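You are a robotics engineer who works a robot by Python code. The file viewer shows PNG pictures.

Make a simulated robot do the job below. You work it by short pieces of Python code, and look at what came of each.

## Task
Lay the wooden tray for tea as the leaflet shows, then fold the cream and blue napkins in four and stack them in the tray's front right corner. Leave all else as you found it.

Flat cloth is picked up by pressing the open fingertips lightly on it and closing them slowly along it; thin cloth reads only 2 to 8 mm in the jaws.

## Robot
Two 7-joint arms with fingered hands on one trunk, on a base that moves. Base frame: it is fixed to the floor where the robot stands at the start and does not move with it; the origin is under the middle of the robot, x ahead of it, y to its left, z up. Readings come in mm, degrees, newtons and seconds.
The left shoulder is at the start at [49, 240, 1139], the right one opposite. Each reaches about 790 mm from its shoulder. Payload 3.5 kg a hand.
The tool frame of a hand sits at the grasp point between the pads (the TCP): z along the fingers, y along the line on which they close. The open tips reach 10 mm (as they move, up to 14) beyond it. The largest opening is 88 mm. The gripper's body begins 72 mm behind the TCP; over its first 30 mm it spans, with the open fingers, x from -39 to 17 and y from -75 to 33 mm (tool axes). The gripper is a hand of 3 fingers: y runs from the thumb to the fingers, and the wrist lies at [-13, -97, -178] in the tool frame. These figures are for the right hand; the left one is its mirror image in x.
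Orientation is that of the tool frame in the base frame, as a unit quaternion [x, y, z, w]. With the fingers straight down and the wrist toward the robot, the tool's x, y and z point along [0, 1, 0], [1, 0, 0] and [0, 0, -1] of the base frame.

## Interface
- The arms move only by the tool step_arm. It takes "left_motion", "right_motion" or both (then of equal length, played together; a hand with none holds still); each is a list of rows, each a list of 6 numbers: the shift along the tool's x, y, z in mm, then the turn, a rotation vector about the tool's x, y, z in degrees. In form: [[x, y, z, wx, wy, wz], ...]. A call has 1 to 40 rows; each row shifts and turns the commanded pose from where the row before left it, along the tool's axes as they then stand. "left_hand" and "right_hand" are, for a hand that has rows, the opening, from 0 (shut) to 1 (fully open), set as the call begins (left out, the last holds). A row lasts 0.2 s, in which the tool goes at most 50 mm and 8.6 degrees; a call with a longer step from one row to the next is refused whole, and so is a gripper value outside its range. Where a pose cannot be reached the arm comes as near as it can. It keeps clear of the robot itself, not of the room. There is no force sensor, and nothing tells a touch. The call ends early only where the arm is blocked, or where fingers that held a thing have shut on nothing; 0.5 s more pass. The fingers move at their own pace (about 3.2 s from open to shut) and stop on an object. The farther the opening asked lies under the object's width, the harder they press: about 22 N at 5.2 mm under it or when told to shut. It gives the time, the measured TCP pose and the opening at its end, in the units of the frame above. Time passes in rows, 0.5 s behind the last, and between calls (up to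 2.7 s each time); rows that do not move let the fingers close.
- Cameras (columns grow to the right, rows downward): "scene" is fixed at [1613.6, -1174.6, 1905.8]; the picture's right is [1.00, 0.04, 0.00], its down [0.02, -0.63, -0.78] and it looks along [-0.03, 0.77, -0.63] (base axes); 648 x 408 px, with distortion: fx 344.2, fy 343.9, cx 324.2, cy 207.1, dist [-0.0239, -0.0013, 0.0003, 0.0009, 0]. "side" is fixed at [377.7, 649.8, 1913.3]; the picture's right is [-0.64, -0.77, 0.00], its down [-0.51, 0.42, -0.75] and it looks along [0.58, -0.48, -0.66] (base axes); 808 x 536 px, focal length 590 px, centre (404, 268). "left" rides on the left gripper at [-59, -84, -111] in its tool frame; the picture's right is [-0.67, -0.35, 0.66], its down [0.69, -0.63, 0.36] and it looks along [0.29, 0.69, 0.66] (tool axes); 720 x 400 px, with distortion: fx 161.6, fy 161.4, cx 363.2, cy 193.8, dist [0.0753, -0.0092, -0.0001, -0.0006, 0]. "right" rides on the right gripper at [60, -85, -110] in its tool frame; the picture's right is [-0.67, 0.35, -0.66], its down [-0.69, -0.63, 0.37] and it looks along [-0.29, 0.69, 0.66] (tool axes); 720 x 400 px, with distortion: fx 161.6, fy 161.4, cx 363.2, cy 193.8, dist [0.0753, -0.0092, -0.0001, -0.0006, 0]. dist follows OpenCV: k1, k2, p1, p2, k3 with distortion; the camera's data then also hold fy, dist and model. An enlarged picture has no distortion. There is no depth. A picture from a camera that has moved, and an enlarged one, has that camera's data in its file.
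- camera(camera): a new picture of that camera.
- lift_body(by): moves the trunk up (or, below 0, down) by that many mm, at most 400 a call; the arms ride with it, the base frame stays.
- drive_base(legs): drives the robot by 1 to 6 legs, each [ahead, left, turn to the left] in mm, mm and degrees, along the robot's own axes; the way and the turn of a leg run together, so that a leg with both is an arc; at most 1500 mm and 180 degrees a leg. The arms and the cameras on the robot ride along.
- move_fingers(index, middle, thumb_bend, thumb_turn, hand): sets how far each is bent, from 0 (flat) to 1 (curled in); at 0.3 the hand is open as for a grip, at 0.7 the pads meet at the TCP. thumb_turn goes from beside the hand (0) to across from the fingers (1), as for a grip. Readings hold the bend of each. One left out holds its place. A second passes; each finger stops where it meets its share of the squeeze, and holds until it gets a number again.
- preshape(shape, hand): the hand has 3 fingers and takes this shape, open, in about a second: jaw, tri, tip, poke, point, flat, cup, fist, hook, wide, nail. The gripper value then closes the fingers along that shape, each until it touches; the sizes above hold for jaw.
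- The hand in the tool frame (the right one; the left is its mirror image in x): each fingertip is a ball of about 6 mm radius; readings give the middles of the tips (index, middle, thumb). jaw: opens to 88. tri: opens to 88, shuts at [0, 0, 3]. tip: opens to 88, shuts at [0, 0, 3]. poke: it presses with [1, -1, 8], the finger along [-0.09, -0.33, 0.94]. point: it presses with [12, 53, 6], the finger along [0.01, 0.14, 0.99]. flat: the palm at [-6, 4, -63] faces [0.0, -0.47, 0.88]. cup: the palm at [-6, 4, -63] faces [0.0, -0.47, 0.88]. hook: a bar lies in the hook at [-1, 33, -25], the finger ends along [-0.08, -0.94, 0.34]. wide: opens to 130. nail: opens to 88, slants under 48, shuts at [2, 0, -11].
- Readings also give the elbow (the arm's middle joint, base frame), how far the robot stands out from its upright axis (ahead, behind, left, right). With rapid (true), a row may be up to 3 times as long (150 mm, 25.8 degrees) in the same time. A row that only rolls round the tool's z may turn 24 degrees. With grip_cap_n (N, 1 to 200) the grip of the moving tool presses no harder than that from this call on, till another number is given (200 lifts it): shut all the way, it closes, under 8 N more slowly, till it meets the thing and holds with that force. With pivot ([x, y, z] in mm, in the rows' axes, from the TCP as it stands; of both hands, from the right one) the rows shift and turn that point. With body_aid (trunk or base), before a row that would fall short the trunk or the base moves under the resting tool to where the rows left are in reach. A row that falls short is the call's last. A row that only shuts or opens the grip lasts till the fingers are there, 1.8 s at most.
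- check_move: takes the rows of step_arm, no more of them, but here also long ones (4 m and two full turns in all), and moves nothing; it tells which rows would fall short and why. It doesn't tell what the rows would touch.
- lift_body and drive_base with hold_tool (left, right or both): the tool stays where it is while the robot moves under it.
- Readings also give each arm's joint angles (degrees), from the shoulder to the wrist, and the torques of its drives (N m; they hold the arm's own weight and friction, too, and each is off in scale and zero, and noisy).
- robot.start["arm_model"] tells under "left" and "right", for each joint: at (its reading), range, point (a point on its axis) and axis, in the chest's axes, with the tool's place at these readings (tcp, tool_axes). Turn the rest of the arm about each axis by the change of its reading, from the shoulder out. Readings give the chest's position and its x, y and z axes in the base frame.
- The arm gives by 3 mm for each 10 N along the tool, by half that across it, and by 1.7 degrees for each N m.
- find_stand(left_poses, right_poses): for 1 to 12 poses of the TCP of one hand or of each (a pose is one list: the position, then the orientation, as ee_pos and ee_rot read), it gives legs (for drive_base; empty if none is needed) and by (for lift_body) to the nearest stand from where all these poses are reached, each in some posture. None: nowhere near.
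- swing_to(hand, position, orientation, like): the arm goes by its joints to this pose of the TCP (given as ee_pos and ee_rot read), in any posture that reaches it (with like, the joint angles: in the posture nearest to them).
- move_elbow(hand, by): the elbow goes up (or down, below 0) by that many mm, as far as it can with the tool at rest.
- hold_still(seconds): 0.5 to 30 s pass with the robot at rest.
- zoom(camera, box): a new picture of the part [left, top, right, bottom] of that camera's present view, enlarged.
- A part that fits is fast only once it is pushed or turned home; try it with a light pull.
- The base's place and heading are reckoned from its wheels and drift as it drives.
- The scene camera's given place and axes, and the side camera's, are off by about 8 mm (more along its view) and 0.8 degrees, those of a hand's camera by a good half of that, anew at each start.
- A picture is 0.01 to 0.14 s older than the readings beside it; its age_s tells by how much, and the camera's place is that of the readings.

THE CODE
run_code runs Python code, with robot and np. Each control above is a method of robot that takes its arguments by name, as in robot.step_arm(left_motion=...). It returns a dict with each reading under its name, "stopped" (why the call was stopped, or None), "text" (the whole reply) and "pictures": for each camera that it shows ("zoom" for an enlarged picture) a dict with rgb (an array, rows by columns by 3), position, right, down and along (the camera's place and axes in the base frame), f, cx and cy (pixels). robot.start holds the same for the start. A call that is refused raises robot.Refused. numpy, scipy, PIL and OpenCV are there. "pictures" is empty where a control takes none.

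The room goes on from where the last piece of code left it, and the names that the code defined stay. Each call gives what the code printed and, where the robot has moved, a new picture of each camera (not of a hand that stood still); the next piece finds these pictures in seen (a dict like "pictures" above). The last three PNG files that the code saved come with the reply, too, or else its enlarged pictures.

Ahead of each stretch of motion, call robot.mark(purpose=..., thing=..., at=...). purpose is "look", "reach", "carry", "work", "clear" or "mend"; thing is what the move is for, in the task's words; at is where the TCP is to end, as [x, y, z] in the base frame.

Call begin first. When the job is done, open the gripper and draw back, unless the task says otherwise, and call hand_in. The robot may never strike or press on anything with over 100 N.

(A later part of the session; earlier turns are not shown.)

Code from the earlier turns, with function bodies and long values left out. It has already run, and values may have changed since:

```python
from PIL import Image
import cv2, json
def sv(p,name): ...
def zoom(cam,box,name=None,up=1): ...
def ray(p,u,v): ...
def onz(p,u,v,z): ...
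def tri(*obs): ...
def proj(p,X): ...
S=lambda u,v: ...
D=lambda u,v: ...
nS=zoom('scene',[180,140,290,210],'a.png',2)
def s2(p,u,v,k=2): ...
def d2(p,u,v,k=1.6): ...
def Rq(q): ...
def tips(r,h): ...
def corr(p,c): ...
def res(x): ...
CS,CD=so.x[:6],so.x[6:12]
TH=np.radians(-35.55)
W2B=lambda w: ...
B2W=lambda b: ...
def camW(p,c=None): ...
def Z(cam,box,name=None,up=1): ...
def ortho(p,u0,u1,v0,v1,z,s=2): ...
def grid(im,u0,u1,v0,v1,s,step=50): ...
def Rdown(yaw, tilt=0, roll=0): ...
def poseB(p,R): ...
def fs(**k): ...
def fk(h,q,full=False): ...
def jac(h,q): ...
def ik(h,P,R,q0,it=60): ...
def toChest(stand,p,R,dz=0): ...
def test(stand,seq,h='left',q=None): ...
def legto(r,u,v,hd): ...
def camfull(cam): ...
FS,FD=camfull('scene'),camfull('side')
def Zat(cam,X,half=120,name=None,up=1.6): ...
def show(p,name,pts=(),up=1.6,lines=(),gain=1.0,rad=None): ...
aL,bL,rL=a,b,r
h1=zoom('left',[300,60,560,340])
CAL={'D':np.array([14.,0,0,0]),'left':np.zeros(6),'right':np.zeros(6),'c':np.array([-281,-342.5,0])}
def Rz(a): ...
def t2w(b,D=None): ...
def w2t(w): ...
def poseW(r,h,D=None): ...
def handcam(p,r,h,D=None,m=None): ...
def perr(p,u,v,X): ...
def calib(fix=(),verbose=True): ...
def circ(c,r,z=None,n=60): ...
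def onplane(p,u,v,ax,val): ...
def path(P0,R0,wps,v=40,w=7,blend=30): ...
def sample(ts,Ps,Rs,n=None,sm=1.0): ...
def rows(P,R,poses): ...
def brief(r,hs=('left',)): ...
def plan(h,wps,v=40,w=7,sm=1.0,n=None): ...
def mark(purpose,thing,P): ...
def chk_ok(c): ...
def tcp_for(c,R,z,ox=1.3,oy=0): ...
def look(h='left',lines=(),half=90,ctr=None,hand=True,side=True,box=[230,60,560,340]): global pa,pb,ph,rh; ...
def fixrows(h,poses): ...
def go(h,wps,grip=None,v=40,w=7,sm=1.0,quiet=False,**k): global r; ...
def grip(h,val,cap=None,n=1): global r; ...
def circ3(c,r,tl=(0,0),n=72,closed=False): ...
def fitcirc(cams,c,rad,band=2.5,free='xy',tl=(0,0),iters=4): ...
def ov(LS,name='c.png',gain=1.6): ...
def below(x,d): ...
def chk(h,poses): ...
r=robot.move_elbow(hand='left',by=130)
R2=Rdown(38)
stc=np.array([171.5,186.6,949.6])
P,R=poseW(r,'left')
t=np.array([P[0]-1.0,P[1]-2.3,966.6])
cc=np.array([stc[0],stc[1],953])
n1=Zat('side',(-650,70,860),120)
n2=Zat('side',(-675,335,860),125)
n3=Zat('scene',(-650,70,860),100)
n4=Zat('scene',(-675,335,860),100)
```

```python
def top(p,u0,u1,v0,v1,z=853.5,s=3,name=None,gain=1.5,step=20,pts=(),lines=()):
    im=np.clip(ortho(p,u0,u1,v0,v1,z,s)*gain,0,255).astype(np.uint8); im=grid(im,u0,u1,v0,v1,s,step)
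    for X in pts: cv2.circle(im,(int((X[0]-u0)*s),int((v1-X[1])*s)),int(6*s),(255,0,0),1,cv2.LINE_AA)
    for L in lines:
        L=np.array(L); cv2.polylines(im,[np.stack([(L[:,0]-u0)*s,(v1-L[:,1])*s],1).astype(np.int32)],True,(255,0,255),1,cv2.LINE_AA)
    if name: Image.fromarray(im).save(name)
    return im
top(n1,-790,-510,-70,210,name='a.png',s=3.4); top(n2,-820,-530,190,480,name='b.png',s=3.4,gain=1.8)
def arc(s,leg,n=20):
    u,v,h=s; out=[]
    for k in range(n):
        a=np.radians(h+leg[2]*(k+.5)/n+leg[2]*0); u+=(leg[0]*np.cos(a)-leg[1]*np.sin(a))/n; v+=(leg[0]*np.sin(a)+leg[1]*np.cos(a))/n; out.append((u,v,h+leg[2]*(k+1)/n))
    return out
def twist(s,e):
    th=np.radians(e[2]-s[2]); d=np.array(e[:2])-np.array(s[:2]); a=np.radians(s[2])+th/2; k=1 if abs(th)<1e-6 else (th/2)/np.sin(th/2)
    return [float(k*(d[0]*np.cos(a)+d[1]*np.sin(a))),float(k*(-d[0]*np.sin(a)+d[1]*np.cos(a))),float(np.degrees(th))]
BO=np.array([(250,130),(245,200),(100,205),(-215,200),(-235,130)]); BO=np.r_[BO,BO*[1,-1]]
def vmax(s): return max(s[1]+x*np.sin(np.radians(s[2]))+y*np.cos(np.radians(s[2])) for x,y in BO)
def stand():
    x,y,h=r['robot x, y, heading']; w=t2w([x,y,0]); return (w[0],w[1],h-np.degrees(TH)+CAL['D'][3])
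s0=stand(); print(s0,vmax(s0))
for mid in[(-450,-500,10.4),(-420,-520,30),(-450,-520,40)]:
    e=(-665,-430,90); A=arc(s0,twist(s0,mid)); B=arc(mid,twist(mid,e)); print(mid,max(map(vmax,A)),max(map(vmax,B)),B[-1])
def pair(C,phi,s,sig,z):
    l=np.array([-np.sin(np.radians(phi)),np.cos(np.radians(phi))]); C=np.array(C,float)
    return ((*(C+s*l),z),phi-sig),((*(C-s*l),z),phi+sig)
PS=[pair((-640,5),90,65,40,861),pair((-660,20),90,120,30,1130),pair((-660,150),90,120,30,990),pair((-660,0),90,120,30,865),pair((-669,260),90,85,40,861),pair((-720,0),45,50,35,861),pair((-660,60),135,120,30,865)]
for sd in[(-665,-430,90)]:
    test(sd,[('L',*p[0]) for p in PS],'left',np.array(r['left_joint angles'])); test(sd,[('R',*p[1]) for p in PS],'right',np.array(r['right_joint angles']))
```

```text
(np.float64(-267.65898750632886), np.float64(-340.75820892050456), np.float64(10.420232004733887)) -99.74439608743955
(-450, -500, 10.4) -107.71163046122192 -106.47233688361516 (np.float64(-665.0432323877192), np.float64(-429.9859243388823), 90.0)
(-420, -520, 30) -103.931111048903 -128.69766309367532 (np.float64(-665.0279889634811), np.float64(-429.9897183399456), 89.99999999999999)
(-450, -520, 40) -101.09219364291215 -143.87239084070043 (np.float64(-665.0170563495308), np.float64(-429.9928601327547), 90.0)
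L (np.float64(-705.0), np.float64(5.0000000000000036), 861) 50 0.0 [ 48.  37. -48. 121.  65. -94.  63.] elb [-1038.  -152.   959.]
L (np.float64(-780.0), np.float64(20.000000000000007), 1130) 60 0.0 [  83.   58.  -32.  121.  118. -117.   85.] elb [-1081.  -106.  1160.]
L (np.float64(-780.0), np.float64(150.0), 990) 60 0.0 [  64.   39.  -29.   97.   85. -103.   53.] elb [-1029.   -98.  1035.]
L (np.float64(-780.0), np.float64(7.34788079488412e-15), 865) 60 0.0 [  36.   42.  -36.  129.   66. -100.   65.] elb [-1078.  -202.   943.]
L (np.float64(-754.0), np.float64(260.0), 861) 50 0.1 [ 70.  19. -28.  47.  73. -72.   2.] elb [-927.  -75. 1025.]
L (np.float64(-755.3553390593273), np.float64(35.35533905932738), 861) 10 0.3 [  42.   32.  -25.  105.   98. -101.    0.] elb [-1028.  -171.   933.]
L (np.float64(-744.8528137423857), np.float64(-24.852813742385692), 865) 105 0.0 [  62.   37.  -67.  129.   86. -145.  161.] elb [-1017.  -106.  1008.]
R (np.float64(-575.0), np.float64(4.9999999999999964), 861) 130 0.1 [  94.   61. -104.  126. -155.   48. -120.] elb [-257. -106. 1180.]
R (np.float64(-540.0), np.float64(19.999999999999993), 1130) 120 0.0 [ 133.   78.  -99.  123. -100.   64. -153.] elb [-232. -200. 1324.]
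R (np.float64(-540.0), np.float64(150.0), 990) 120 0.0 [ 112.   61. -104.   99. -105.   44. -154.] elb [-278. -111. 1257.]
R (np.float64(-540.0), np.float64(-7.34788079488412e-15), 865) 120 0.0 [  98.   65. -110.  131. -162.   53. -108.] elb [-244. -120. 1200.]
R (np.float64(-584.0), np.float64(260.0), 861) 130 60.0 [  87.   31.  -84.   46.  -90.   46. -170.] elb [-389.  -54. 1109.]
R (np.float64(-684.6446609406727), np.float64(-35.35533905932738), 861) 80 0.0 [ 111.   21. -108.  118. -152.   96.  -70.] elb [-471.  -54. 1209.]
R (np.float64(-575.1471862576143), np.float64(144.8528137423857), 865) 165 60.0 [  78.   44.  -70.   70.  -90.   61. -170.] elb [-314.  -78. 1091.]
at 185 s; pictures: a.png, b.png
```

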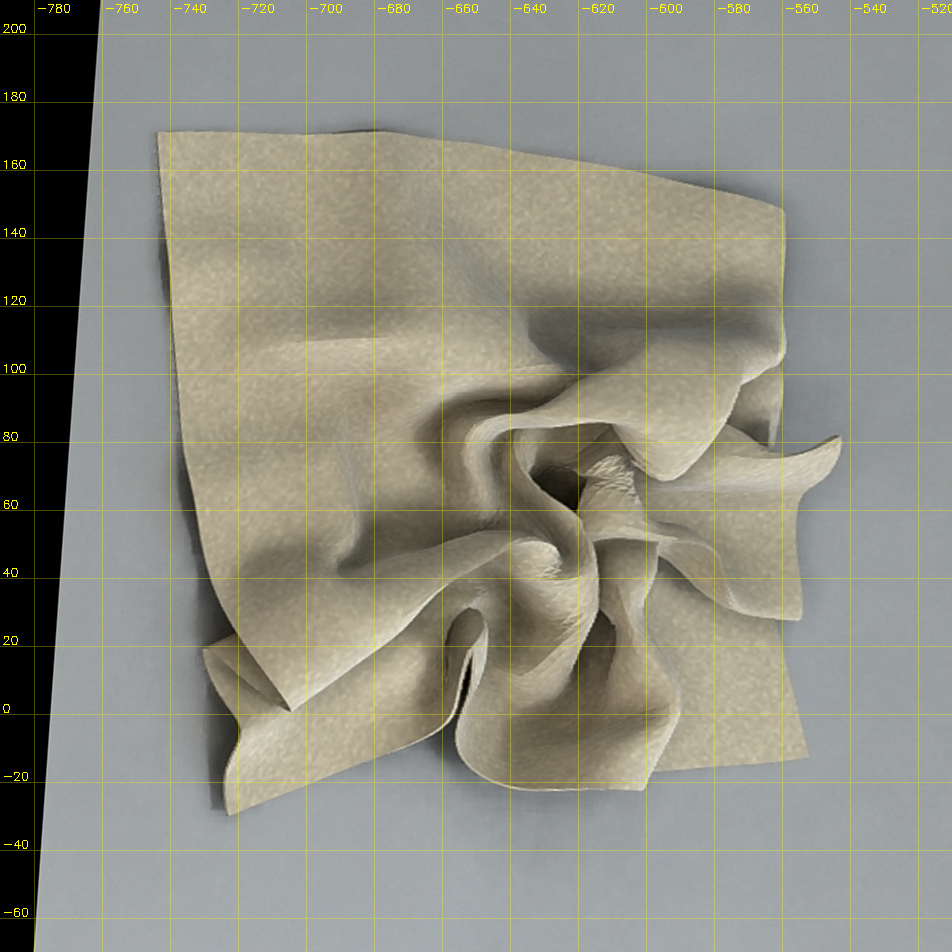

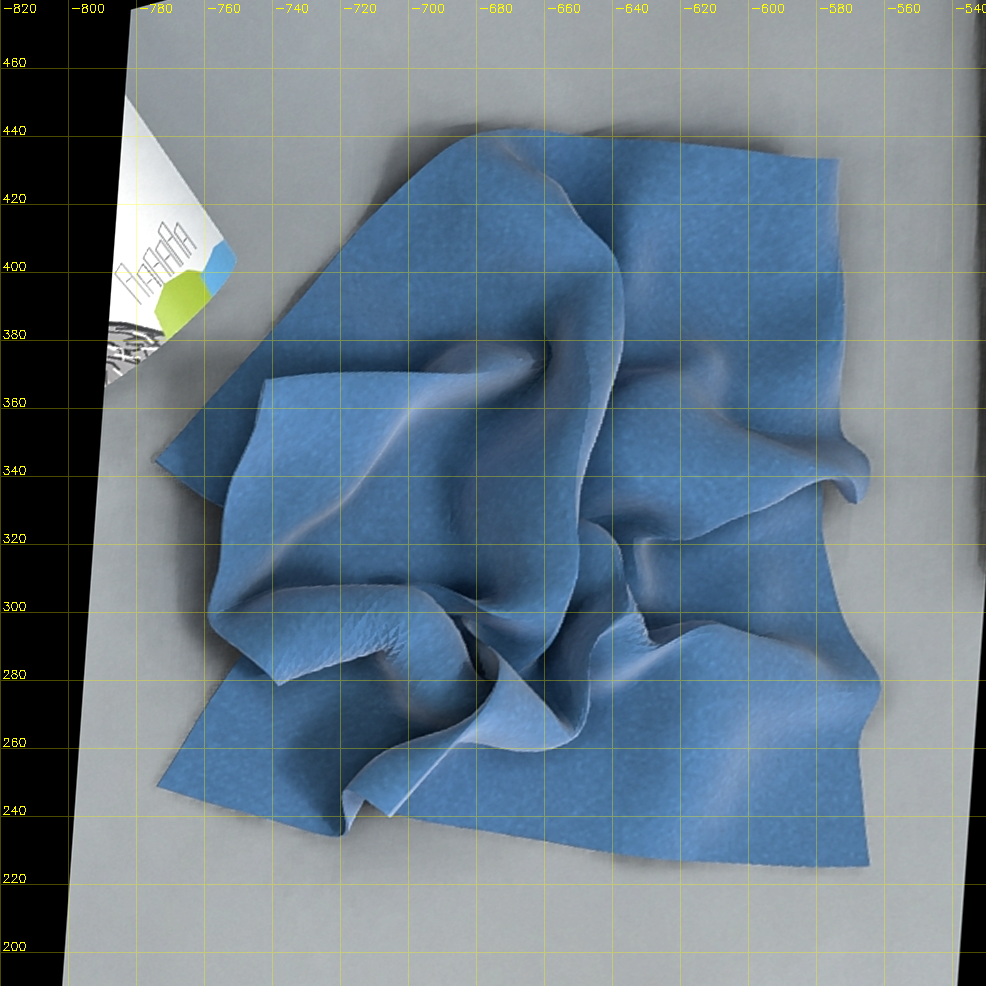

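```python
nSw=camW(nS,CS)
for n,a,b in[('c2',(149,548),(1099,706)),('c3',(430,678),(996,142)),('c1',(478,341),(265,835)),('foldR',(490,612),(846,157)),('foldF',(270,561),(1040,289)),('foldL',(211,484),(969,646)),('foldL2',(222,518),(900,744)),('hump',(190,511),(998,697)),('peak',(570,519),(648,133)),('BR',(694,487),(395,197)),('fF2',(302,493),(880,450))]:
    print(n,tri(s2(nSw,*a),d2(n1,*b,1.7)))
for n,a,b in[('b1',(820,413),(1170,85)),('b2',(564,250),(992,816)),('f1',(603,249),(1060,555)),('f2',(607,295),(1075,605)),('f3',(735,114),(507,724)),('f4',(631,208),(885,686))]:
    print(n,tri(s2(nSw,*a),d2(n2,*b,1.7)))
im=cv2.resize(nS['rgb'][150:360,60:370],None,fx=4.4,fy=4.4,interpolation=cv2.INTER_CUBIC); Image.fromarray(np.clip(im*1.5,0,255).astype(np.uint8)).save('a.png')
im=cv2.resize(nS['rgb'][40:220,270:560],None,fx=4.6,fy=4.6,interpolation=cv2.INTER_CUBIC); Image.fromarray(np.clip(im*1.7,0,255).astype(np.uint8)).save('b.png')
```

```text
c2 (array([-724.5,  -29.4,  855.1]), [0.5, 0.5])
c3 (array([-551.8,  -13. ,  852.3]), [0.1, 0.1])
c1 (array([-743.2,  171. ,  852.1]), [0.0, 0.0])
foldR (array([-559.4,   27.5,  859.6]), [0.0, 0.0])
foldF (array([-628.1,  -24.1,  889.2]), [3.1, 3.1])
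foldL (array([-717.1,    2.6,  874.2]), [1.6, 1.6])
foldL2 (array([-728.4,   15.3,  846.7]), [4.0, 4.0])
hump (array([-724.4,   -5.2,  861.7]), [0.1, 0.1])
peak (array([-562.2,   79.1,  878.2]), [0.1, 0.1])
BR (array([-562.5,  147.2,  857. ]), [0.7, 0.7])
fF2 (array([-667.5,   19.5,  882.4]), [1.4, 1.4])
b1 (array([-564.8,  225.2,  853.4]), [0.2, 0.2])
b2 (array([-773.3,  249.1,  852.3]), [0.4, 0.4])
f1 (array([-721.1,  234.8,  879.1]), [0.7, 0.7])
f2 (array([-721.1,  233.4,  854.9]), [0.9, 0.9])
f3 (array([-760.1,  357.2,  883.7]), [0.6, 0.6])
f4 (array([-748.8,  274.6,  872.2]), [1.1, 1.1])
at 185 s; pictures: a.png, b.png
```

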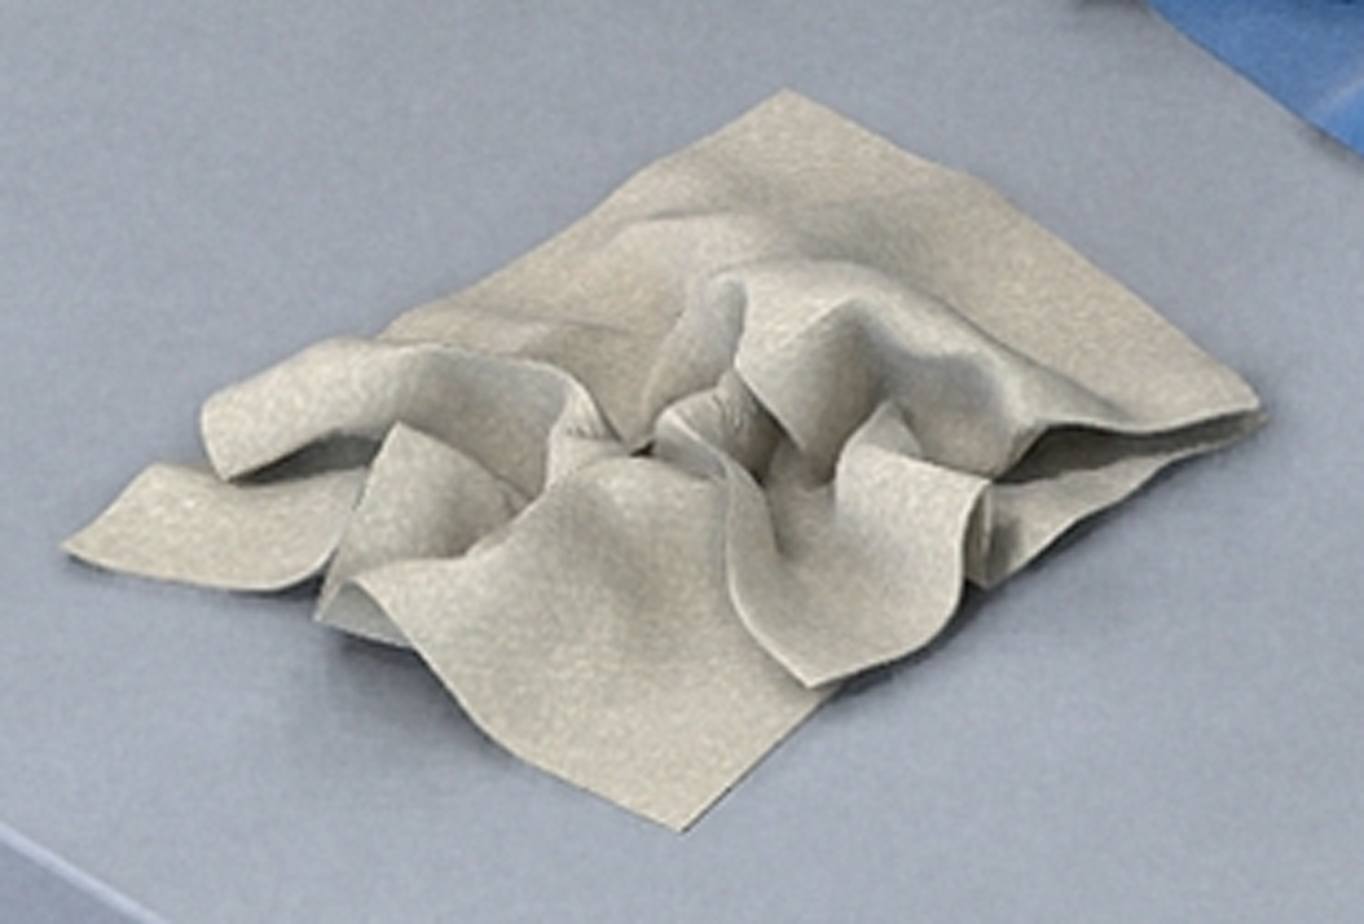

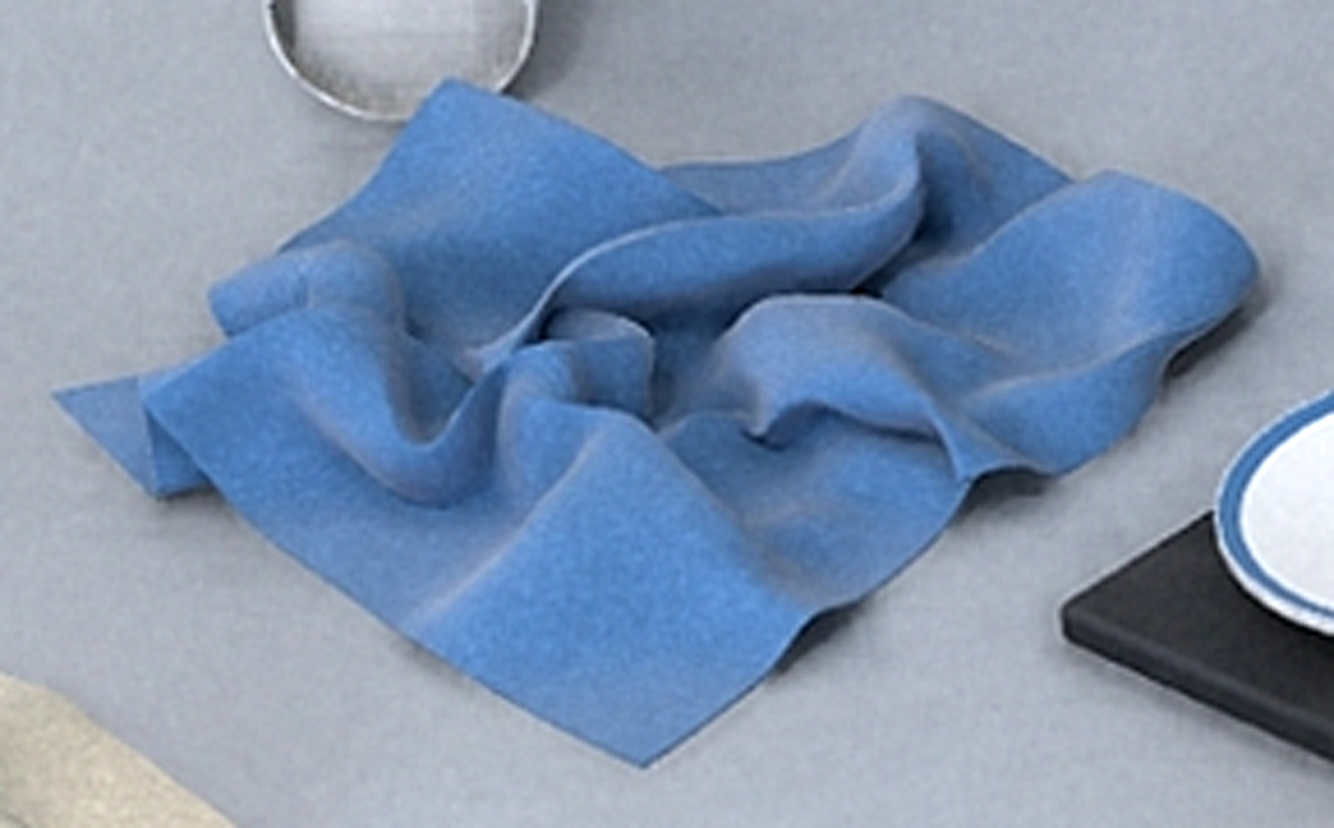

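```python
def plan2(WL,WR,v=40,w=7,sm=1.0):
    (PL,RL),(PR,RR)=poseW(r,'left'),poseW(r,'right')
    a=path(PL,RL,WL,v,w); b=path(PR,RR,WR,v,w)
    ts=list(np.r_[0,np.cumsum(np.maximum(np.diff(a[0]),np.diff(b[0])))])
    return sample(ts,a[1],a[2],sm=sm),sample(ts,b[1],b[2],sm=sm)
def fixrows2(A,B,fix=True):
    out={}; PP={'left':A,'right':B}
    rw={h:rows(*poseW(r,h),PP[h]) for h in PP}
    c=robot.check_move(left_motion=rw['left'][:40],right_motion=rw['right'][:40])
    if not chk_ok(c): print('CHECK',c['text']); raise RuntimeError('check')
    if not fix: return rw
    for h,poses in PP.items():
        k=min(len(poses),40)-1
        got=t2w(np.array(c[h+' fingertips at the last pose, as now bent (base frame)'])).mean(0)
        d=poses[k][0]+poses[k][1]@np.array(r[h+'_fingertips']).mean(0)-got
        if np.linalg.norm(d)>0.6:
            s=np.cumsum([np.linalg.norm(x[:3])+1e-3 for x in rw[h]]); s=np.minimum(s/s[k],1)
            rw[h]=rows(*poseW(r,h),[(p+d*t,q) for (p,q),t in zip(poses,s)])
        if np.linalg.norm(d)>4: print('cmd offset',h,d)
    return rw
def go2(WL,WR,gl=None,gr=None,v=40,w=7,sm=1.0,**k):
    global r
    rw=fixrows2(*plan2(WL,WR,v,w,sm)); n=len(rw['left'])
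    for i in range(0,n,40):
        a={h+'_motion':rw[h][i:i+40] for h in rw}
        if gl is not None: a['left_hand']=float(gl)
        if gr is not None: a['right_hand']=float(gr)
        r=robot.step_arm(**a,**k)
        if r['stopped']: break
    brief(r,('left','right'))
    if r['stopped']: raise RuntimeError(r['stopped'])
def rob(x,y,z,yaw):
    u,v,h=stand(); return (np.array([u,v,0])+Rz(h)@[x,y,z]),Rdown(yaw+h)
P,R=poseW(r,'left'); Pr,Rr=poseW(r,'right')
Lr=rob(420,110,1030,-35); Rr2=rob(425,-130,1030,45)
mark('clear','teapot lid',Lr[0])
go2([(P+[0,0,35],R,18),(P+[-10,-40,70],R,35),Lr],[(Pr+0.1*(Rr2[0]-Pr),Rr),(Pr+0.4*(Rr2[0]-Pr),Rdown(25)),Rr2],gr=0.45,v=45)
```

```text
t 189.0 stopped None
 left P [ 125.8 -156.  1029.9] yaw -24.4 z [-0.0, -0.0, -1.0] grip 35.6 q [63, 55, -31, 133, 102, -111, 80] elb [ -53.  134. 1081.] tq [8.9, 4.0, 4.1, 0.3, -0.2, -0.1, 0.0]
 right P [ 173.6 -390.8 1028.8] yaw 55.3 z [-0.0, -0.0, -1.0] grip 39.4 q [108, 80, -89, 132, -111, 54, -157] elb [  57. -753. 1261.] tq [8.9, 1.9, 5.2, -2.0, -0.1, -0.2, -0.0]
at 189 s; pictures: scene, right, left, side
```

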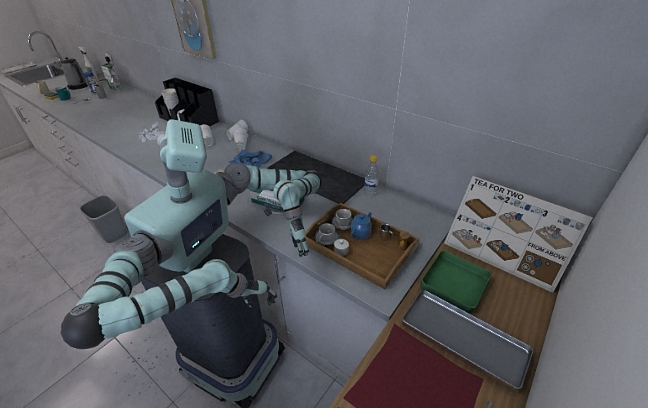

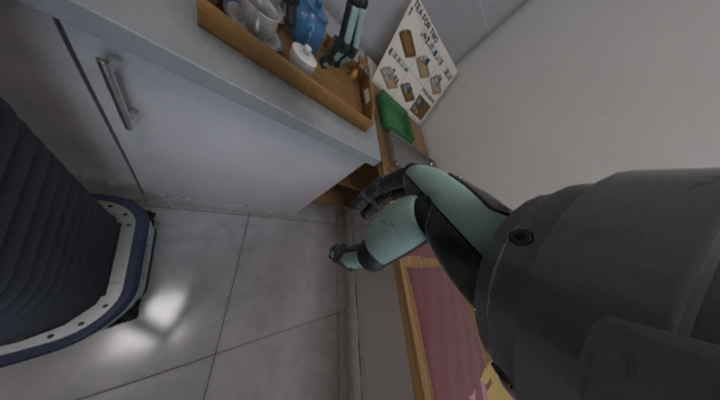

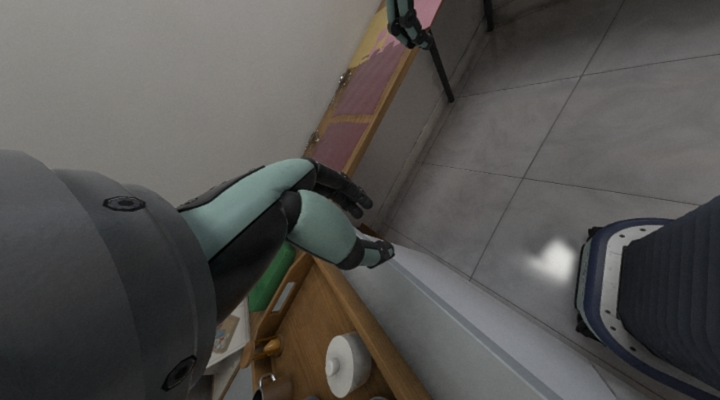

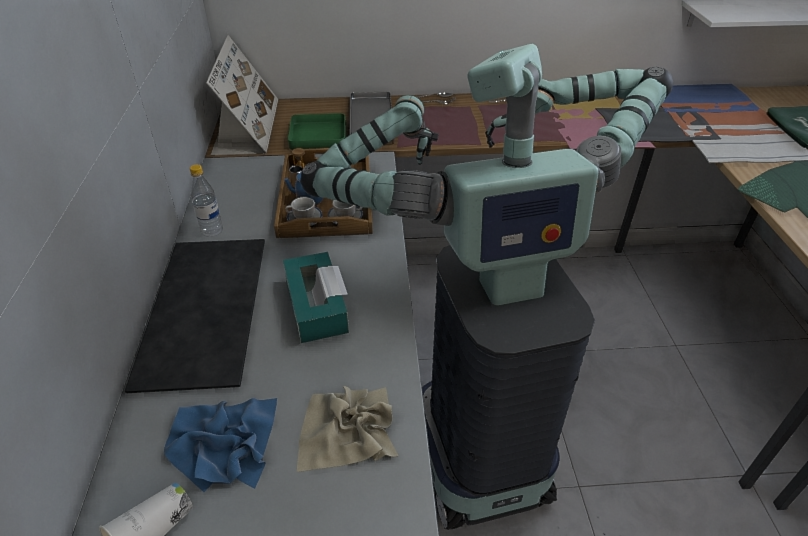

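```python
s0=stand(); mid=(-420,-510,30); e=(-660,-430,90)
legs=[twist(s0,mid),twist(mid,e)]; print(legs,max(map(vmax,arc(s0,legs[0]))),max(map(vmax,arc(mid,legs[1]))))
mark('reach','cream napkin',(-770,-10,1030))
r=robot.drive_base(legs=legs); brief(r,('left','right')); print(stand())
def look2(half=110,names=('a.png','b.png'),ctr=None,lines=()):
    global pa,pb
    T=np.r_[t2w(tips(r,'left')),t2w(tips(r,'right'))]; c=T.mean(0) if ctr is None else np.array(ctr,float)
    pa=Zat('scene',c,half); pb=Zat('side',c,half)
    if names[0]: show(pa,names[0],T,2,lines,1.5,6)
    if names[1]: show(pb,names[1],T,1.6,lines,1.5,6)
look2(140)
```

```text
[[-202.31498031034332, -106.68623218682778, 19.579767995266113], [-53.11173157422306, 259.54382575597003, 59.99999999999999]] -103.49061565961563 -124.88475004715947
t 193.8 stopped None
 left P [-774.3  -23.2 1030.3] yaw 56.7 z [0.0, -0.0, -1.0] grip 35.6 q [63, 55, -31, 133, 102, -111, 80] elb [-1088.  -155.  1082.] tq [8.4, 3.4, 4.2, 0.1, -0.1, -0.0, -0.0]
 right P [-535.   -12.  1029.3] yaw 136.4 z [-0.0, -0.0, -1.0] grip 39.4 q [108, 80, -89, 132, -111, 54, -157] elb [-195. -183. 1261.] tq [8.3, 1.3, 4.8, -2.3, -0.1, -0.2, -0.0]
(np.float64(-648.5141683805743), np.float64(-438.93545272601017), np.float64(91.92023200473389))
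at 194 s; pictures: scene, right, left, side, a.png, b.png
```

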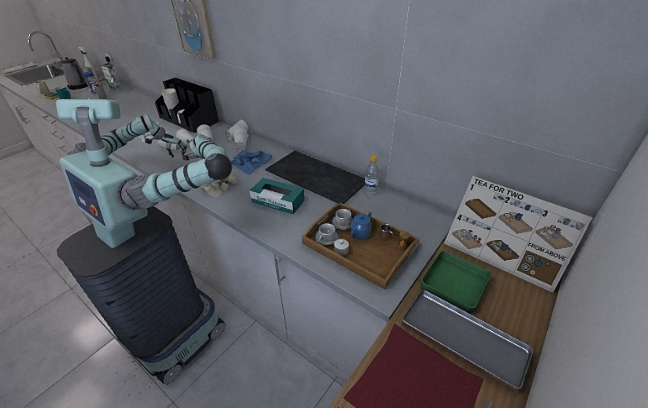

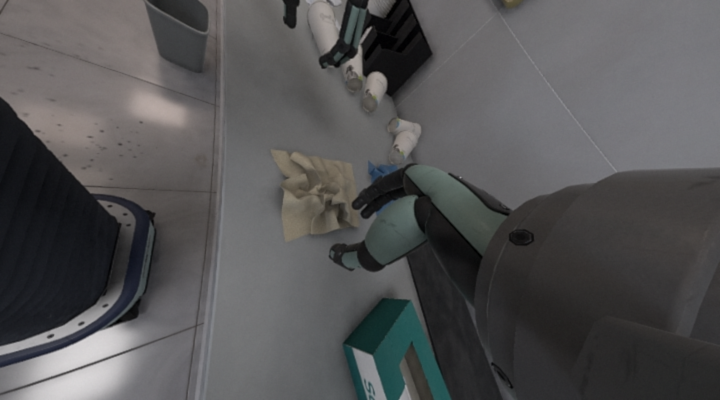

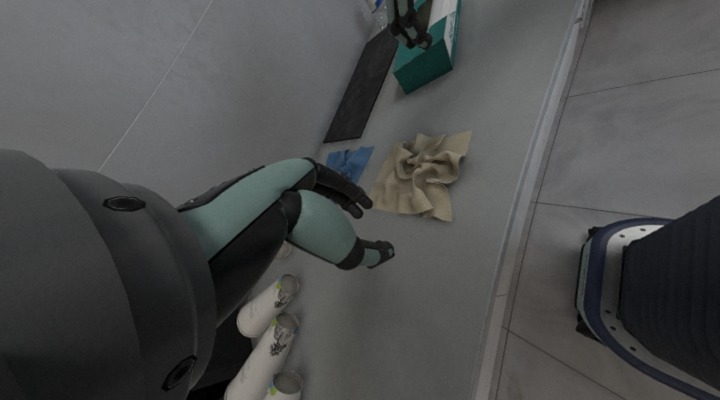

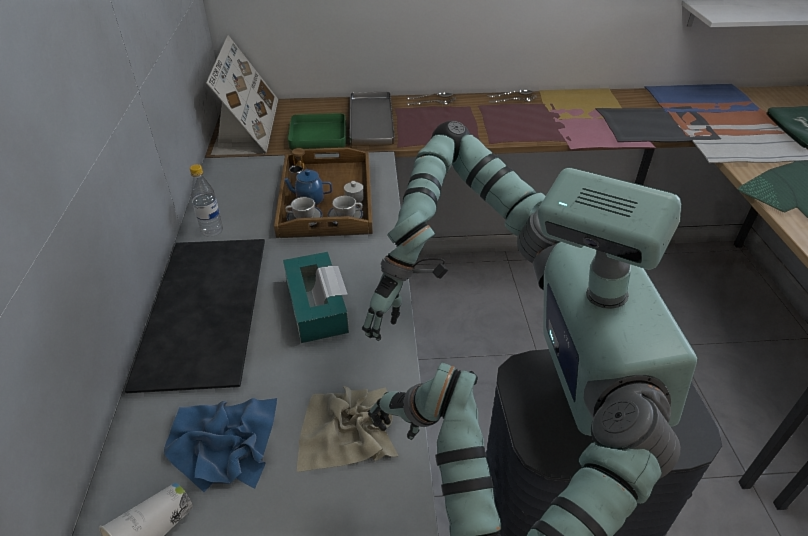

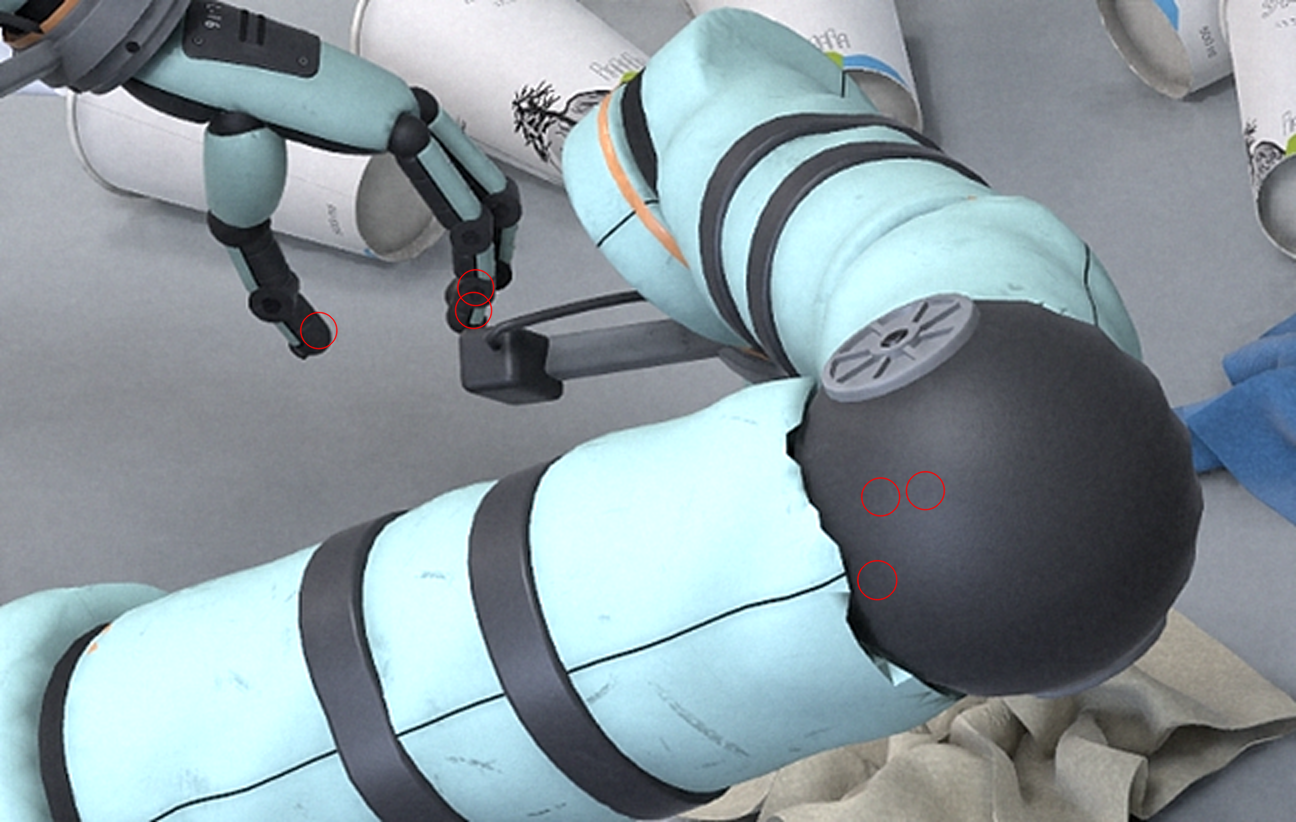

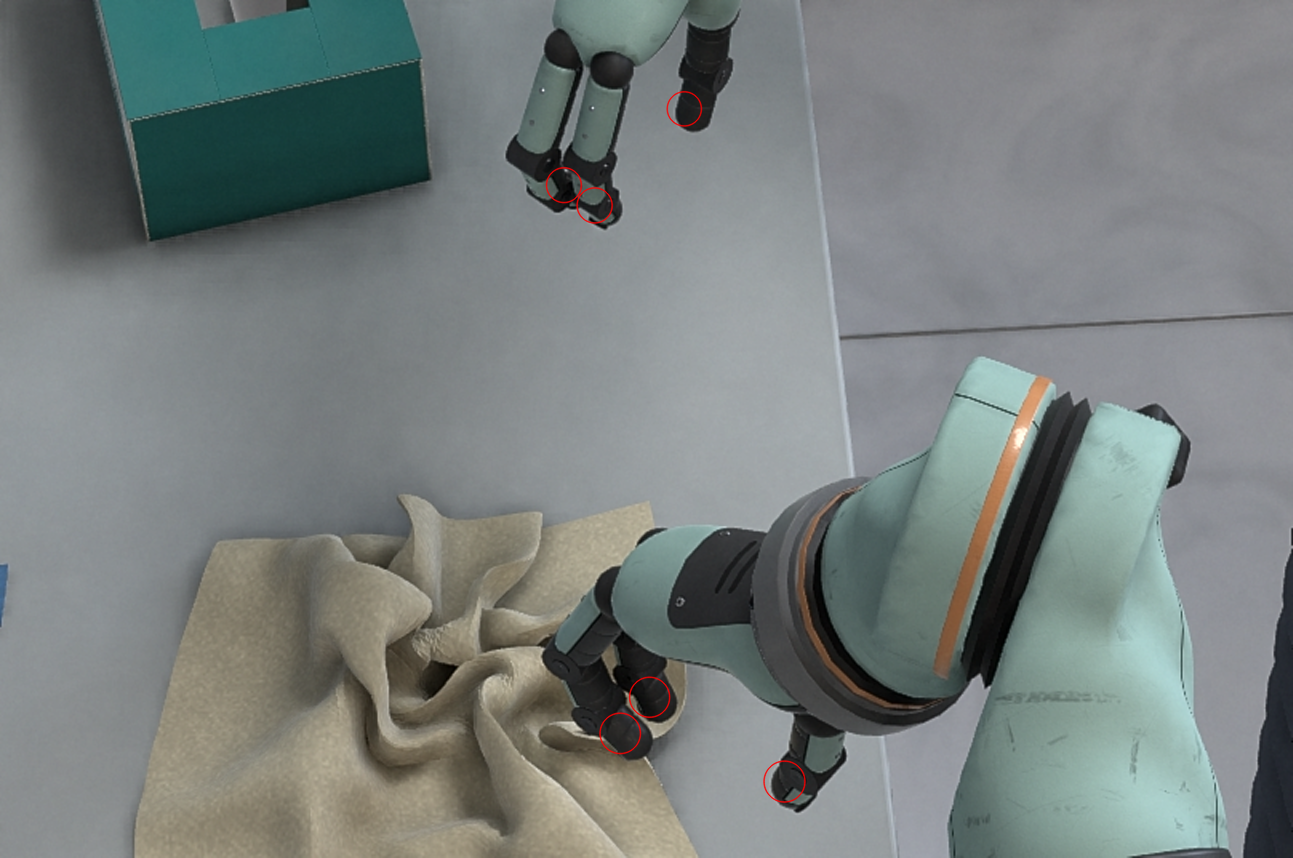

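```python
rS2=r; aS2,bS2=pa,pb
hl=zoom('left',[290,20,520,260]); hr=zoom('right',[220,130,470,400])
KP={'c1':(-743.2,171,852.3),'c2':(-724.5,-29.4,855.1),'c3':(-551.8,-13,852.3),'b1':(-564.8,225.2,853.2),'t1':(-408.8,182.2,924.3),'t1b':(-408.8,182.2,852.5),'t4':(-382.3,68.5,924.3),'t4b':(-382.3,68.5,852.5)}
show(handcam(hl,r,'left'),'a.png',list(KP.values())+list(t2w(tips(r,'left'))),2.2,gain=1.6)
show(handcam(hr,r,'right'),'b.png',list(KP.values())+list(t2w(tips(r,'right'))),2.2,gain=1.6)
print(onz(pb,421/1.6,59/1.6,924.3),onz(pb,130/1.6,121/1.6,924.3),onz(pb,430/1.6,180/1.6,852.5),onz(pb,149/1.6,240/1.6,852.5))
```

```text
[-383.4   68.6  924.3] [-409.4  181.9  924.3] [-382.6   69.4  852.5] [-407.4  182.8  852.5]
at 194 s; pictures: a.png, b.png
```

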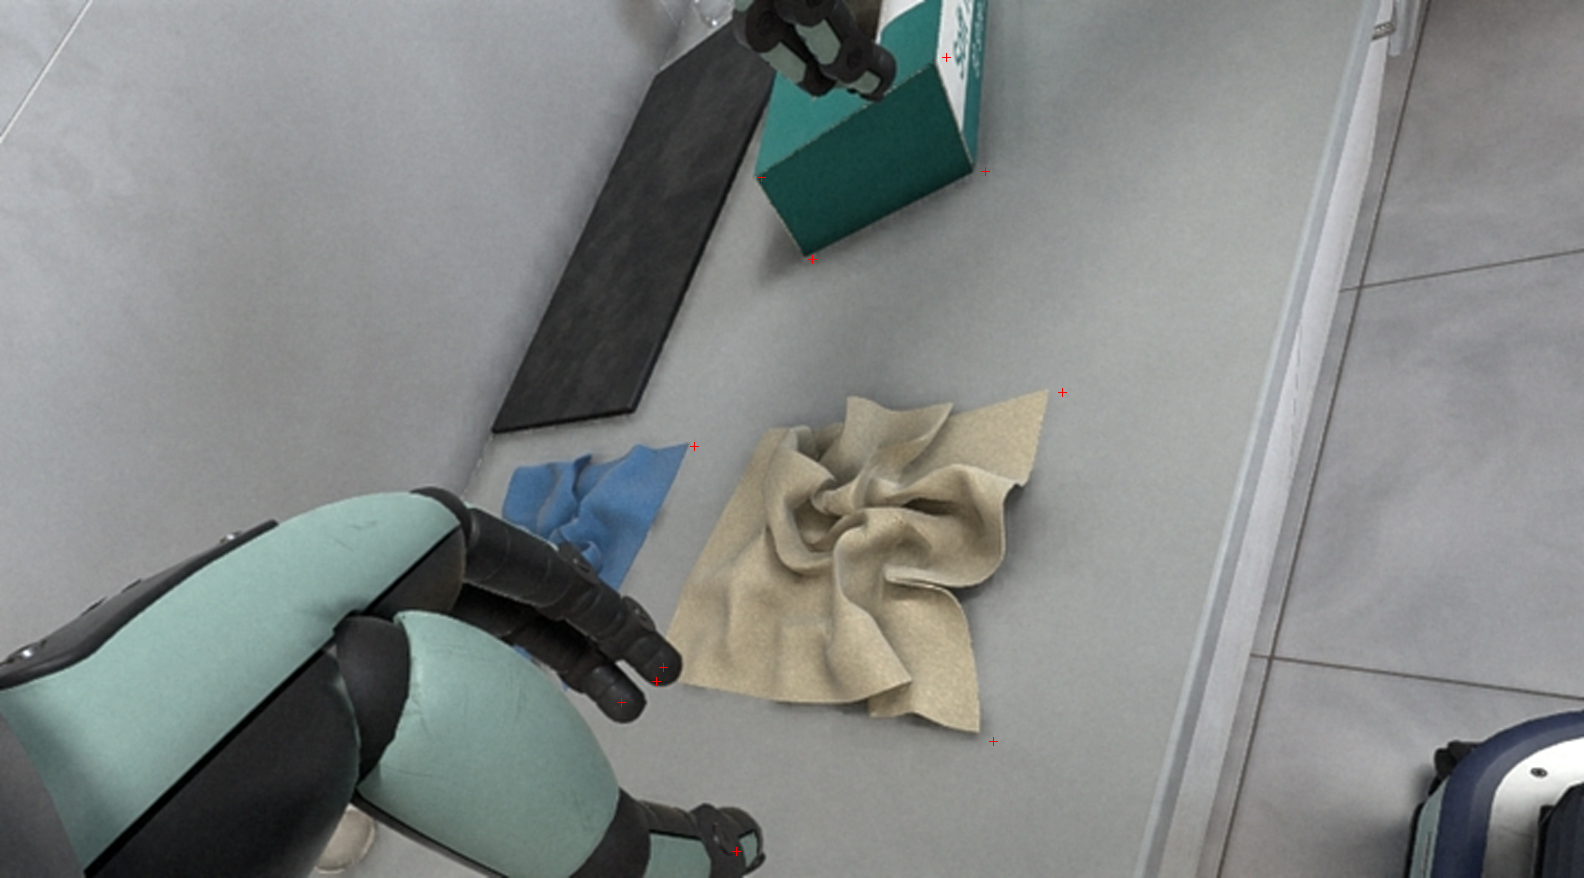

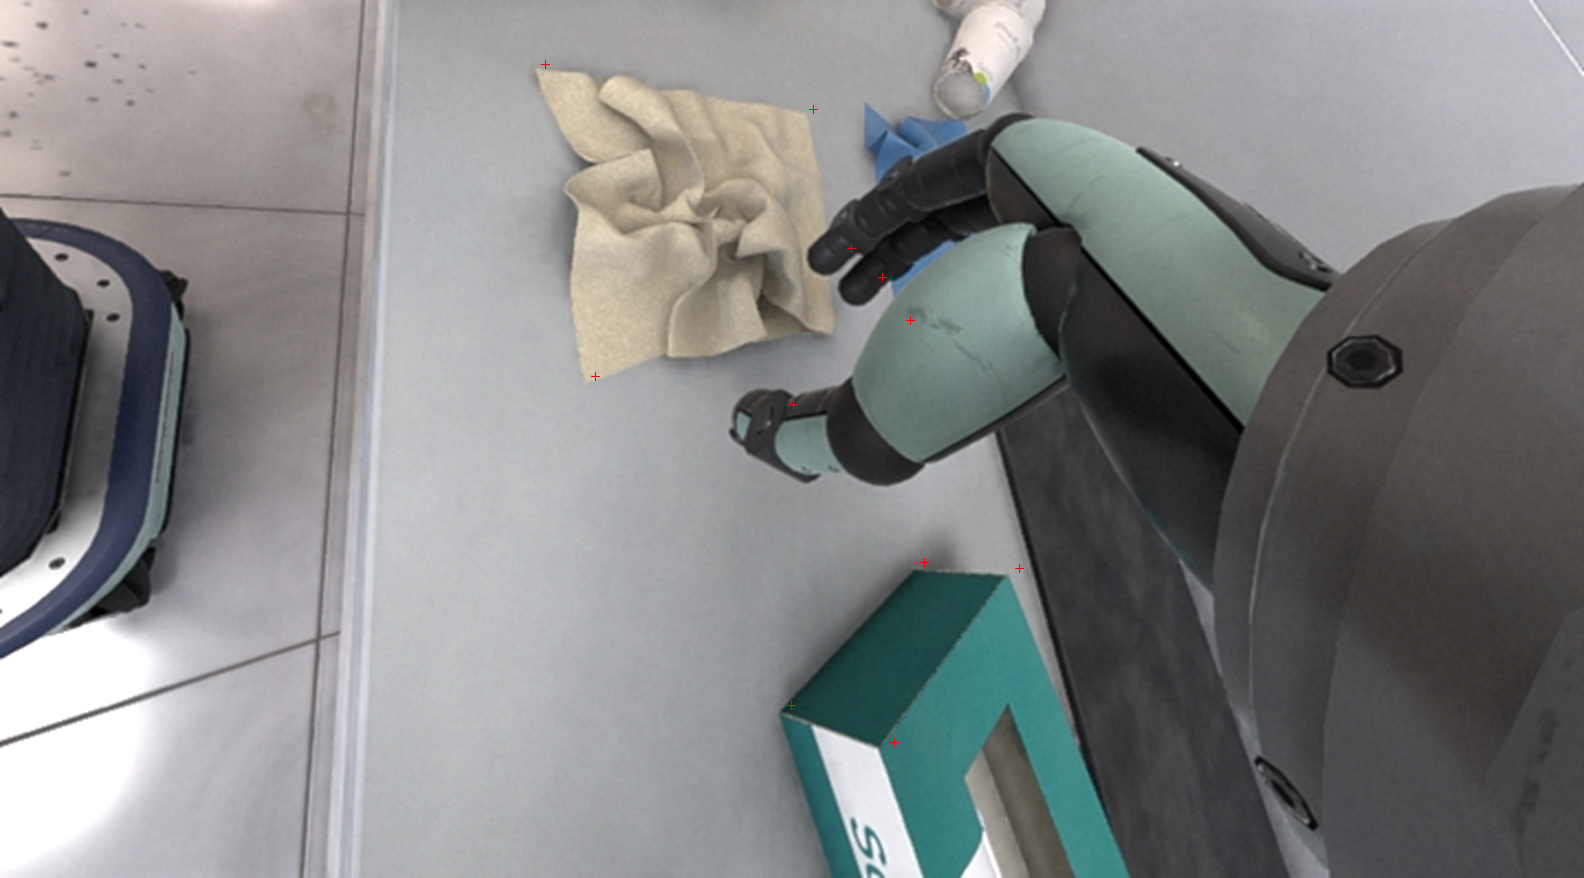

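```python
def recenter():
    x,y,h=r['robot x, y, heading']; c=B2W([x,y,0]); d=t2w([x,y,0])-c; CAL['c']=c; CAL['D']=np.r_[d[:2],CAL['D'][2],CAL['D'][3]]
recenter()
tl=tips(rS2,'left');tr=tips(rS2,'right')
FO=[(aS2,315/2,334/2,tl[2],1.),(aS2,467/2,315/2,tl[0],1.),(bS2,654/1.6,703/1.6,tl[0],1.),(bS2,631/1.6,739/1.6,tl[1],1.),(bS2,693/1.6,114/1.6,tr[2],1.)]
KP.update(t4=(-382.9,68.8,924.3),t4b=(-382.9,68.8,852.5),t1=(-408.6,182.2,924.3),t1b=(-408.6,182.2,852.5),b2=(-773.3,249.1,852.3))
HO=[('left',hl,rS2,u/2.2,v/2.2,np.array(KP[k]),1.) for k,(u,v) in dict(c2=(979,733),c3=(1047,389),b1=(689,443),t1=(756,176),t1b=(806,257),t4=(934,61),t4b=(973,171)).items()]
HO+=[('right',hr,rS2,u/2.2,v/2.2,np.array(KP[k]),1.) for k,(u,v) in dict(c1=(806,114),c2=(536,69),c3=(585,382),b2=(865,103),t1=(1007,575),t1b=(916,569),t4=(880,749),t4b=(780,712)).items()]
HT=[('left',hl,rS2,663/2.2,665/2.2,0,.6),('left',hl,rS2,625/2.2,703/2.2,1,.6),('left',hl,rS2,738/2.2,838/2.2,2,1.2),('left',h1,rL,576/2.2,402/2.2,0,.6),('left',h1,rL,548/2.2,430/2.2,1,.6),('left',h1,rL,722/2.2,720/2.2,2,1.),
    ('right',hr,rS2,825/2.2,257/2.2,0,.6),('right',hr,rS2,857/2.2,288/2.2,1,.6),('right',hr,rS2,756/2.2,413/2.2,2,1.2)]
calib()
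```

```text
F [-0.4 -1.2 -0.3]
F [-0.1 -0.3 -0.2]
F [ 0.1 -0.9  0.1]
F [0.2 1.  0.1]
F [0.1 0.2 0.1]
H [-724.5  -29.4  855.1] [ 0.2 -0.4 -0.1]
H [-551.8  -13.   852.3] [-0.1 -1.1 -0.5]
H [-564.8  225.2  853.2] [-0.2  0.2  0.1]
H [-408.6  182.2  924.3] [-0.5  1.1  0.7]
H [-408.6  182.2  852.5] [-0.3  0.5  0.1]
H [-382.9   68.8  924.3] [ 0.5 -0.5  0.4]
H [-382.9   68.8  852.5] [-0.  -0.7 -0.5]
H [-743.2  171.   852.3] [ 0.1  0.  -0. ]
H [-724.5  -29.4  855.1] [ 0.6  0.2 -0.3]
H [-551.8  -13.   852.3] [ 0.5 -0.4 -0.2]
H [-773.3  249.1  852.3] [-0.4  0.1  0.4]
H [-408.6  182.2  924.3] [0.2 0.5 0.8]
H [-408.6  182.2  852.5] [-0.1 -0.7 -0.7]
H [-382.9   68.8  924.3] [-0.   0.2  0.2]
H [-382.9   68.8  852.5] [-0.4 -0.3 -0.4]
T [-0.3 -0.1 -0.1]
T [0.2 0.5 0.6]
T [-1.6 -0.1  0.1]
T [-0.5  0.  -0.5]
T [ 0.1 -0.4 -0.2]
T [ 2.4 -0.2  0.3]
T [ 0.1  0.  -0. ]
T [-0.4  0.   0.1]
T [0.6 0.7 0.4]
16.84324619083887 {'D': [10.43, 2.2, 1.24, -0.58], 'left': [3.62, 5.07, 0.95, 0.12, -0.18, 0.01], 'right': [-3.37, 3.67, -5.44, -0.25, -0.24, -0.32], 'c': [-661.16, -443.71, 0.0]}
at 194 s; pictures: none, as the robot has not moved
```

```python
def dv(a): return np.array([np.cos(np.radians(a)),np.sin(np.radians(a)),0])
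ZT=861.0
gL=np.array([-724.5,-29.4,ZT])+35*dv(44)-1.3*dv(134); gR=np.array([-551.8,-13,ZT])+35*dv(144)-1.3*dv(54)
RL,RR=Rdown(44),Rdown(144)
robot.mark(purpose='reach',thing='cream napkin',at=[float(x) for x in w2t(gL)])
go2([(gL-28*dv(44)+[0,0,70],RL,40),(gL-18*dv(44)+[0,0,16],RL,16)],[(gR-28*dv(144)+[0,0,70],RR,40),(gR-18*dv(144)+[0,0,16],RR,16)],gl=40/130,gr=40/88)
look2(85)
print(r['left_fingertips'],r['right_fingertips'])
```

```text
t 196.0 stopped None
 left P [-711.1  -19.3  876.7] yaw 44.0 z [0.0, -0.0, -1.0] grip 38.8 q [44, 37, -40, 124, 72, -96, 52] elb [-1034.  -191.   952.] tq [8.4, 2.7, 3.9, 2.7, -0.1, 0.1, 0.0]
 right P [-566.8   -4.   876.6] yaw 144.1 z [0.0, 0.0, -1.0] grip 39.4 q [88, 65, -94, 124, -137, 42, -148] elb [-228. -128. 1171.] tq [9.6, 3.0, 5.2, 0.4, -0.2, -0.3, 0.0]
[[-5.1, 25.8, 3.1], [9.8, 26.3, 3.5], [0.3, -27.0, 3.2]] [[4.8, 26.5, 3.8], [-9.1, 26.7, 3.1], [0.5, -25.9, 1.4]]
at 196 s; pictures: scene, right, left, side, a.png, b.png
```

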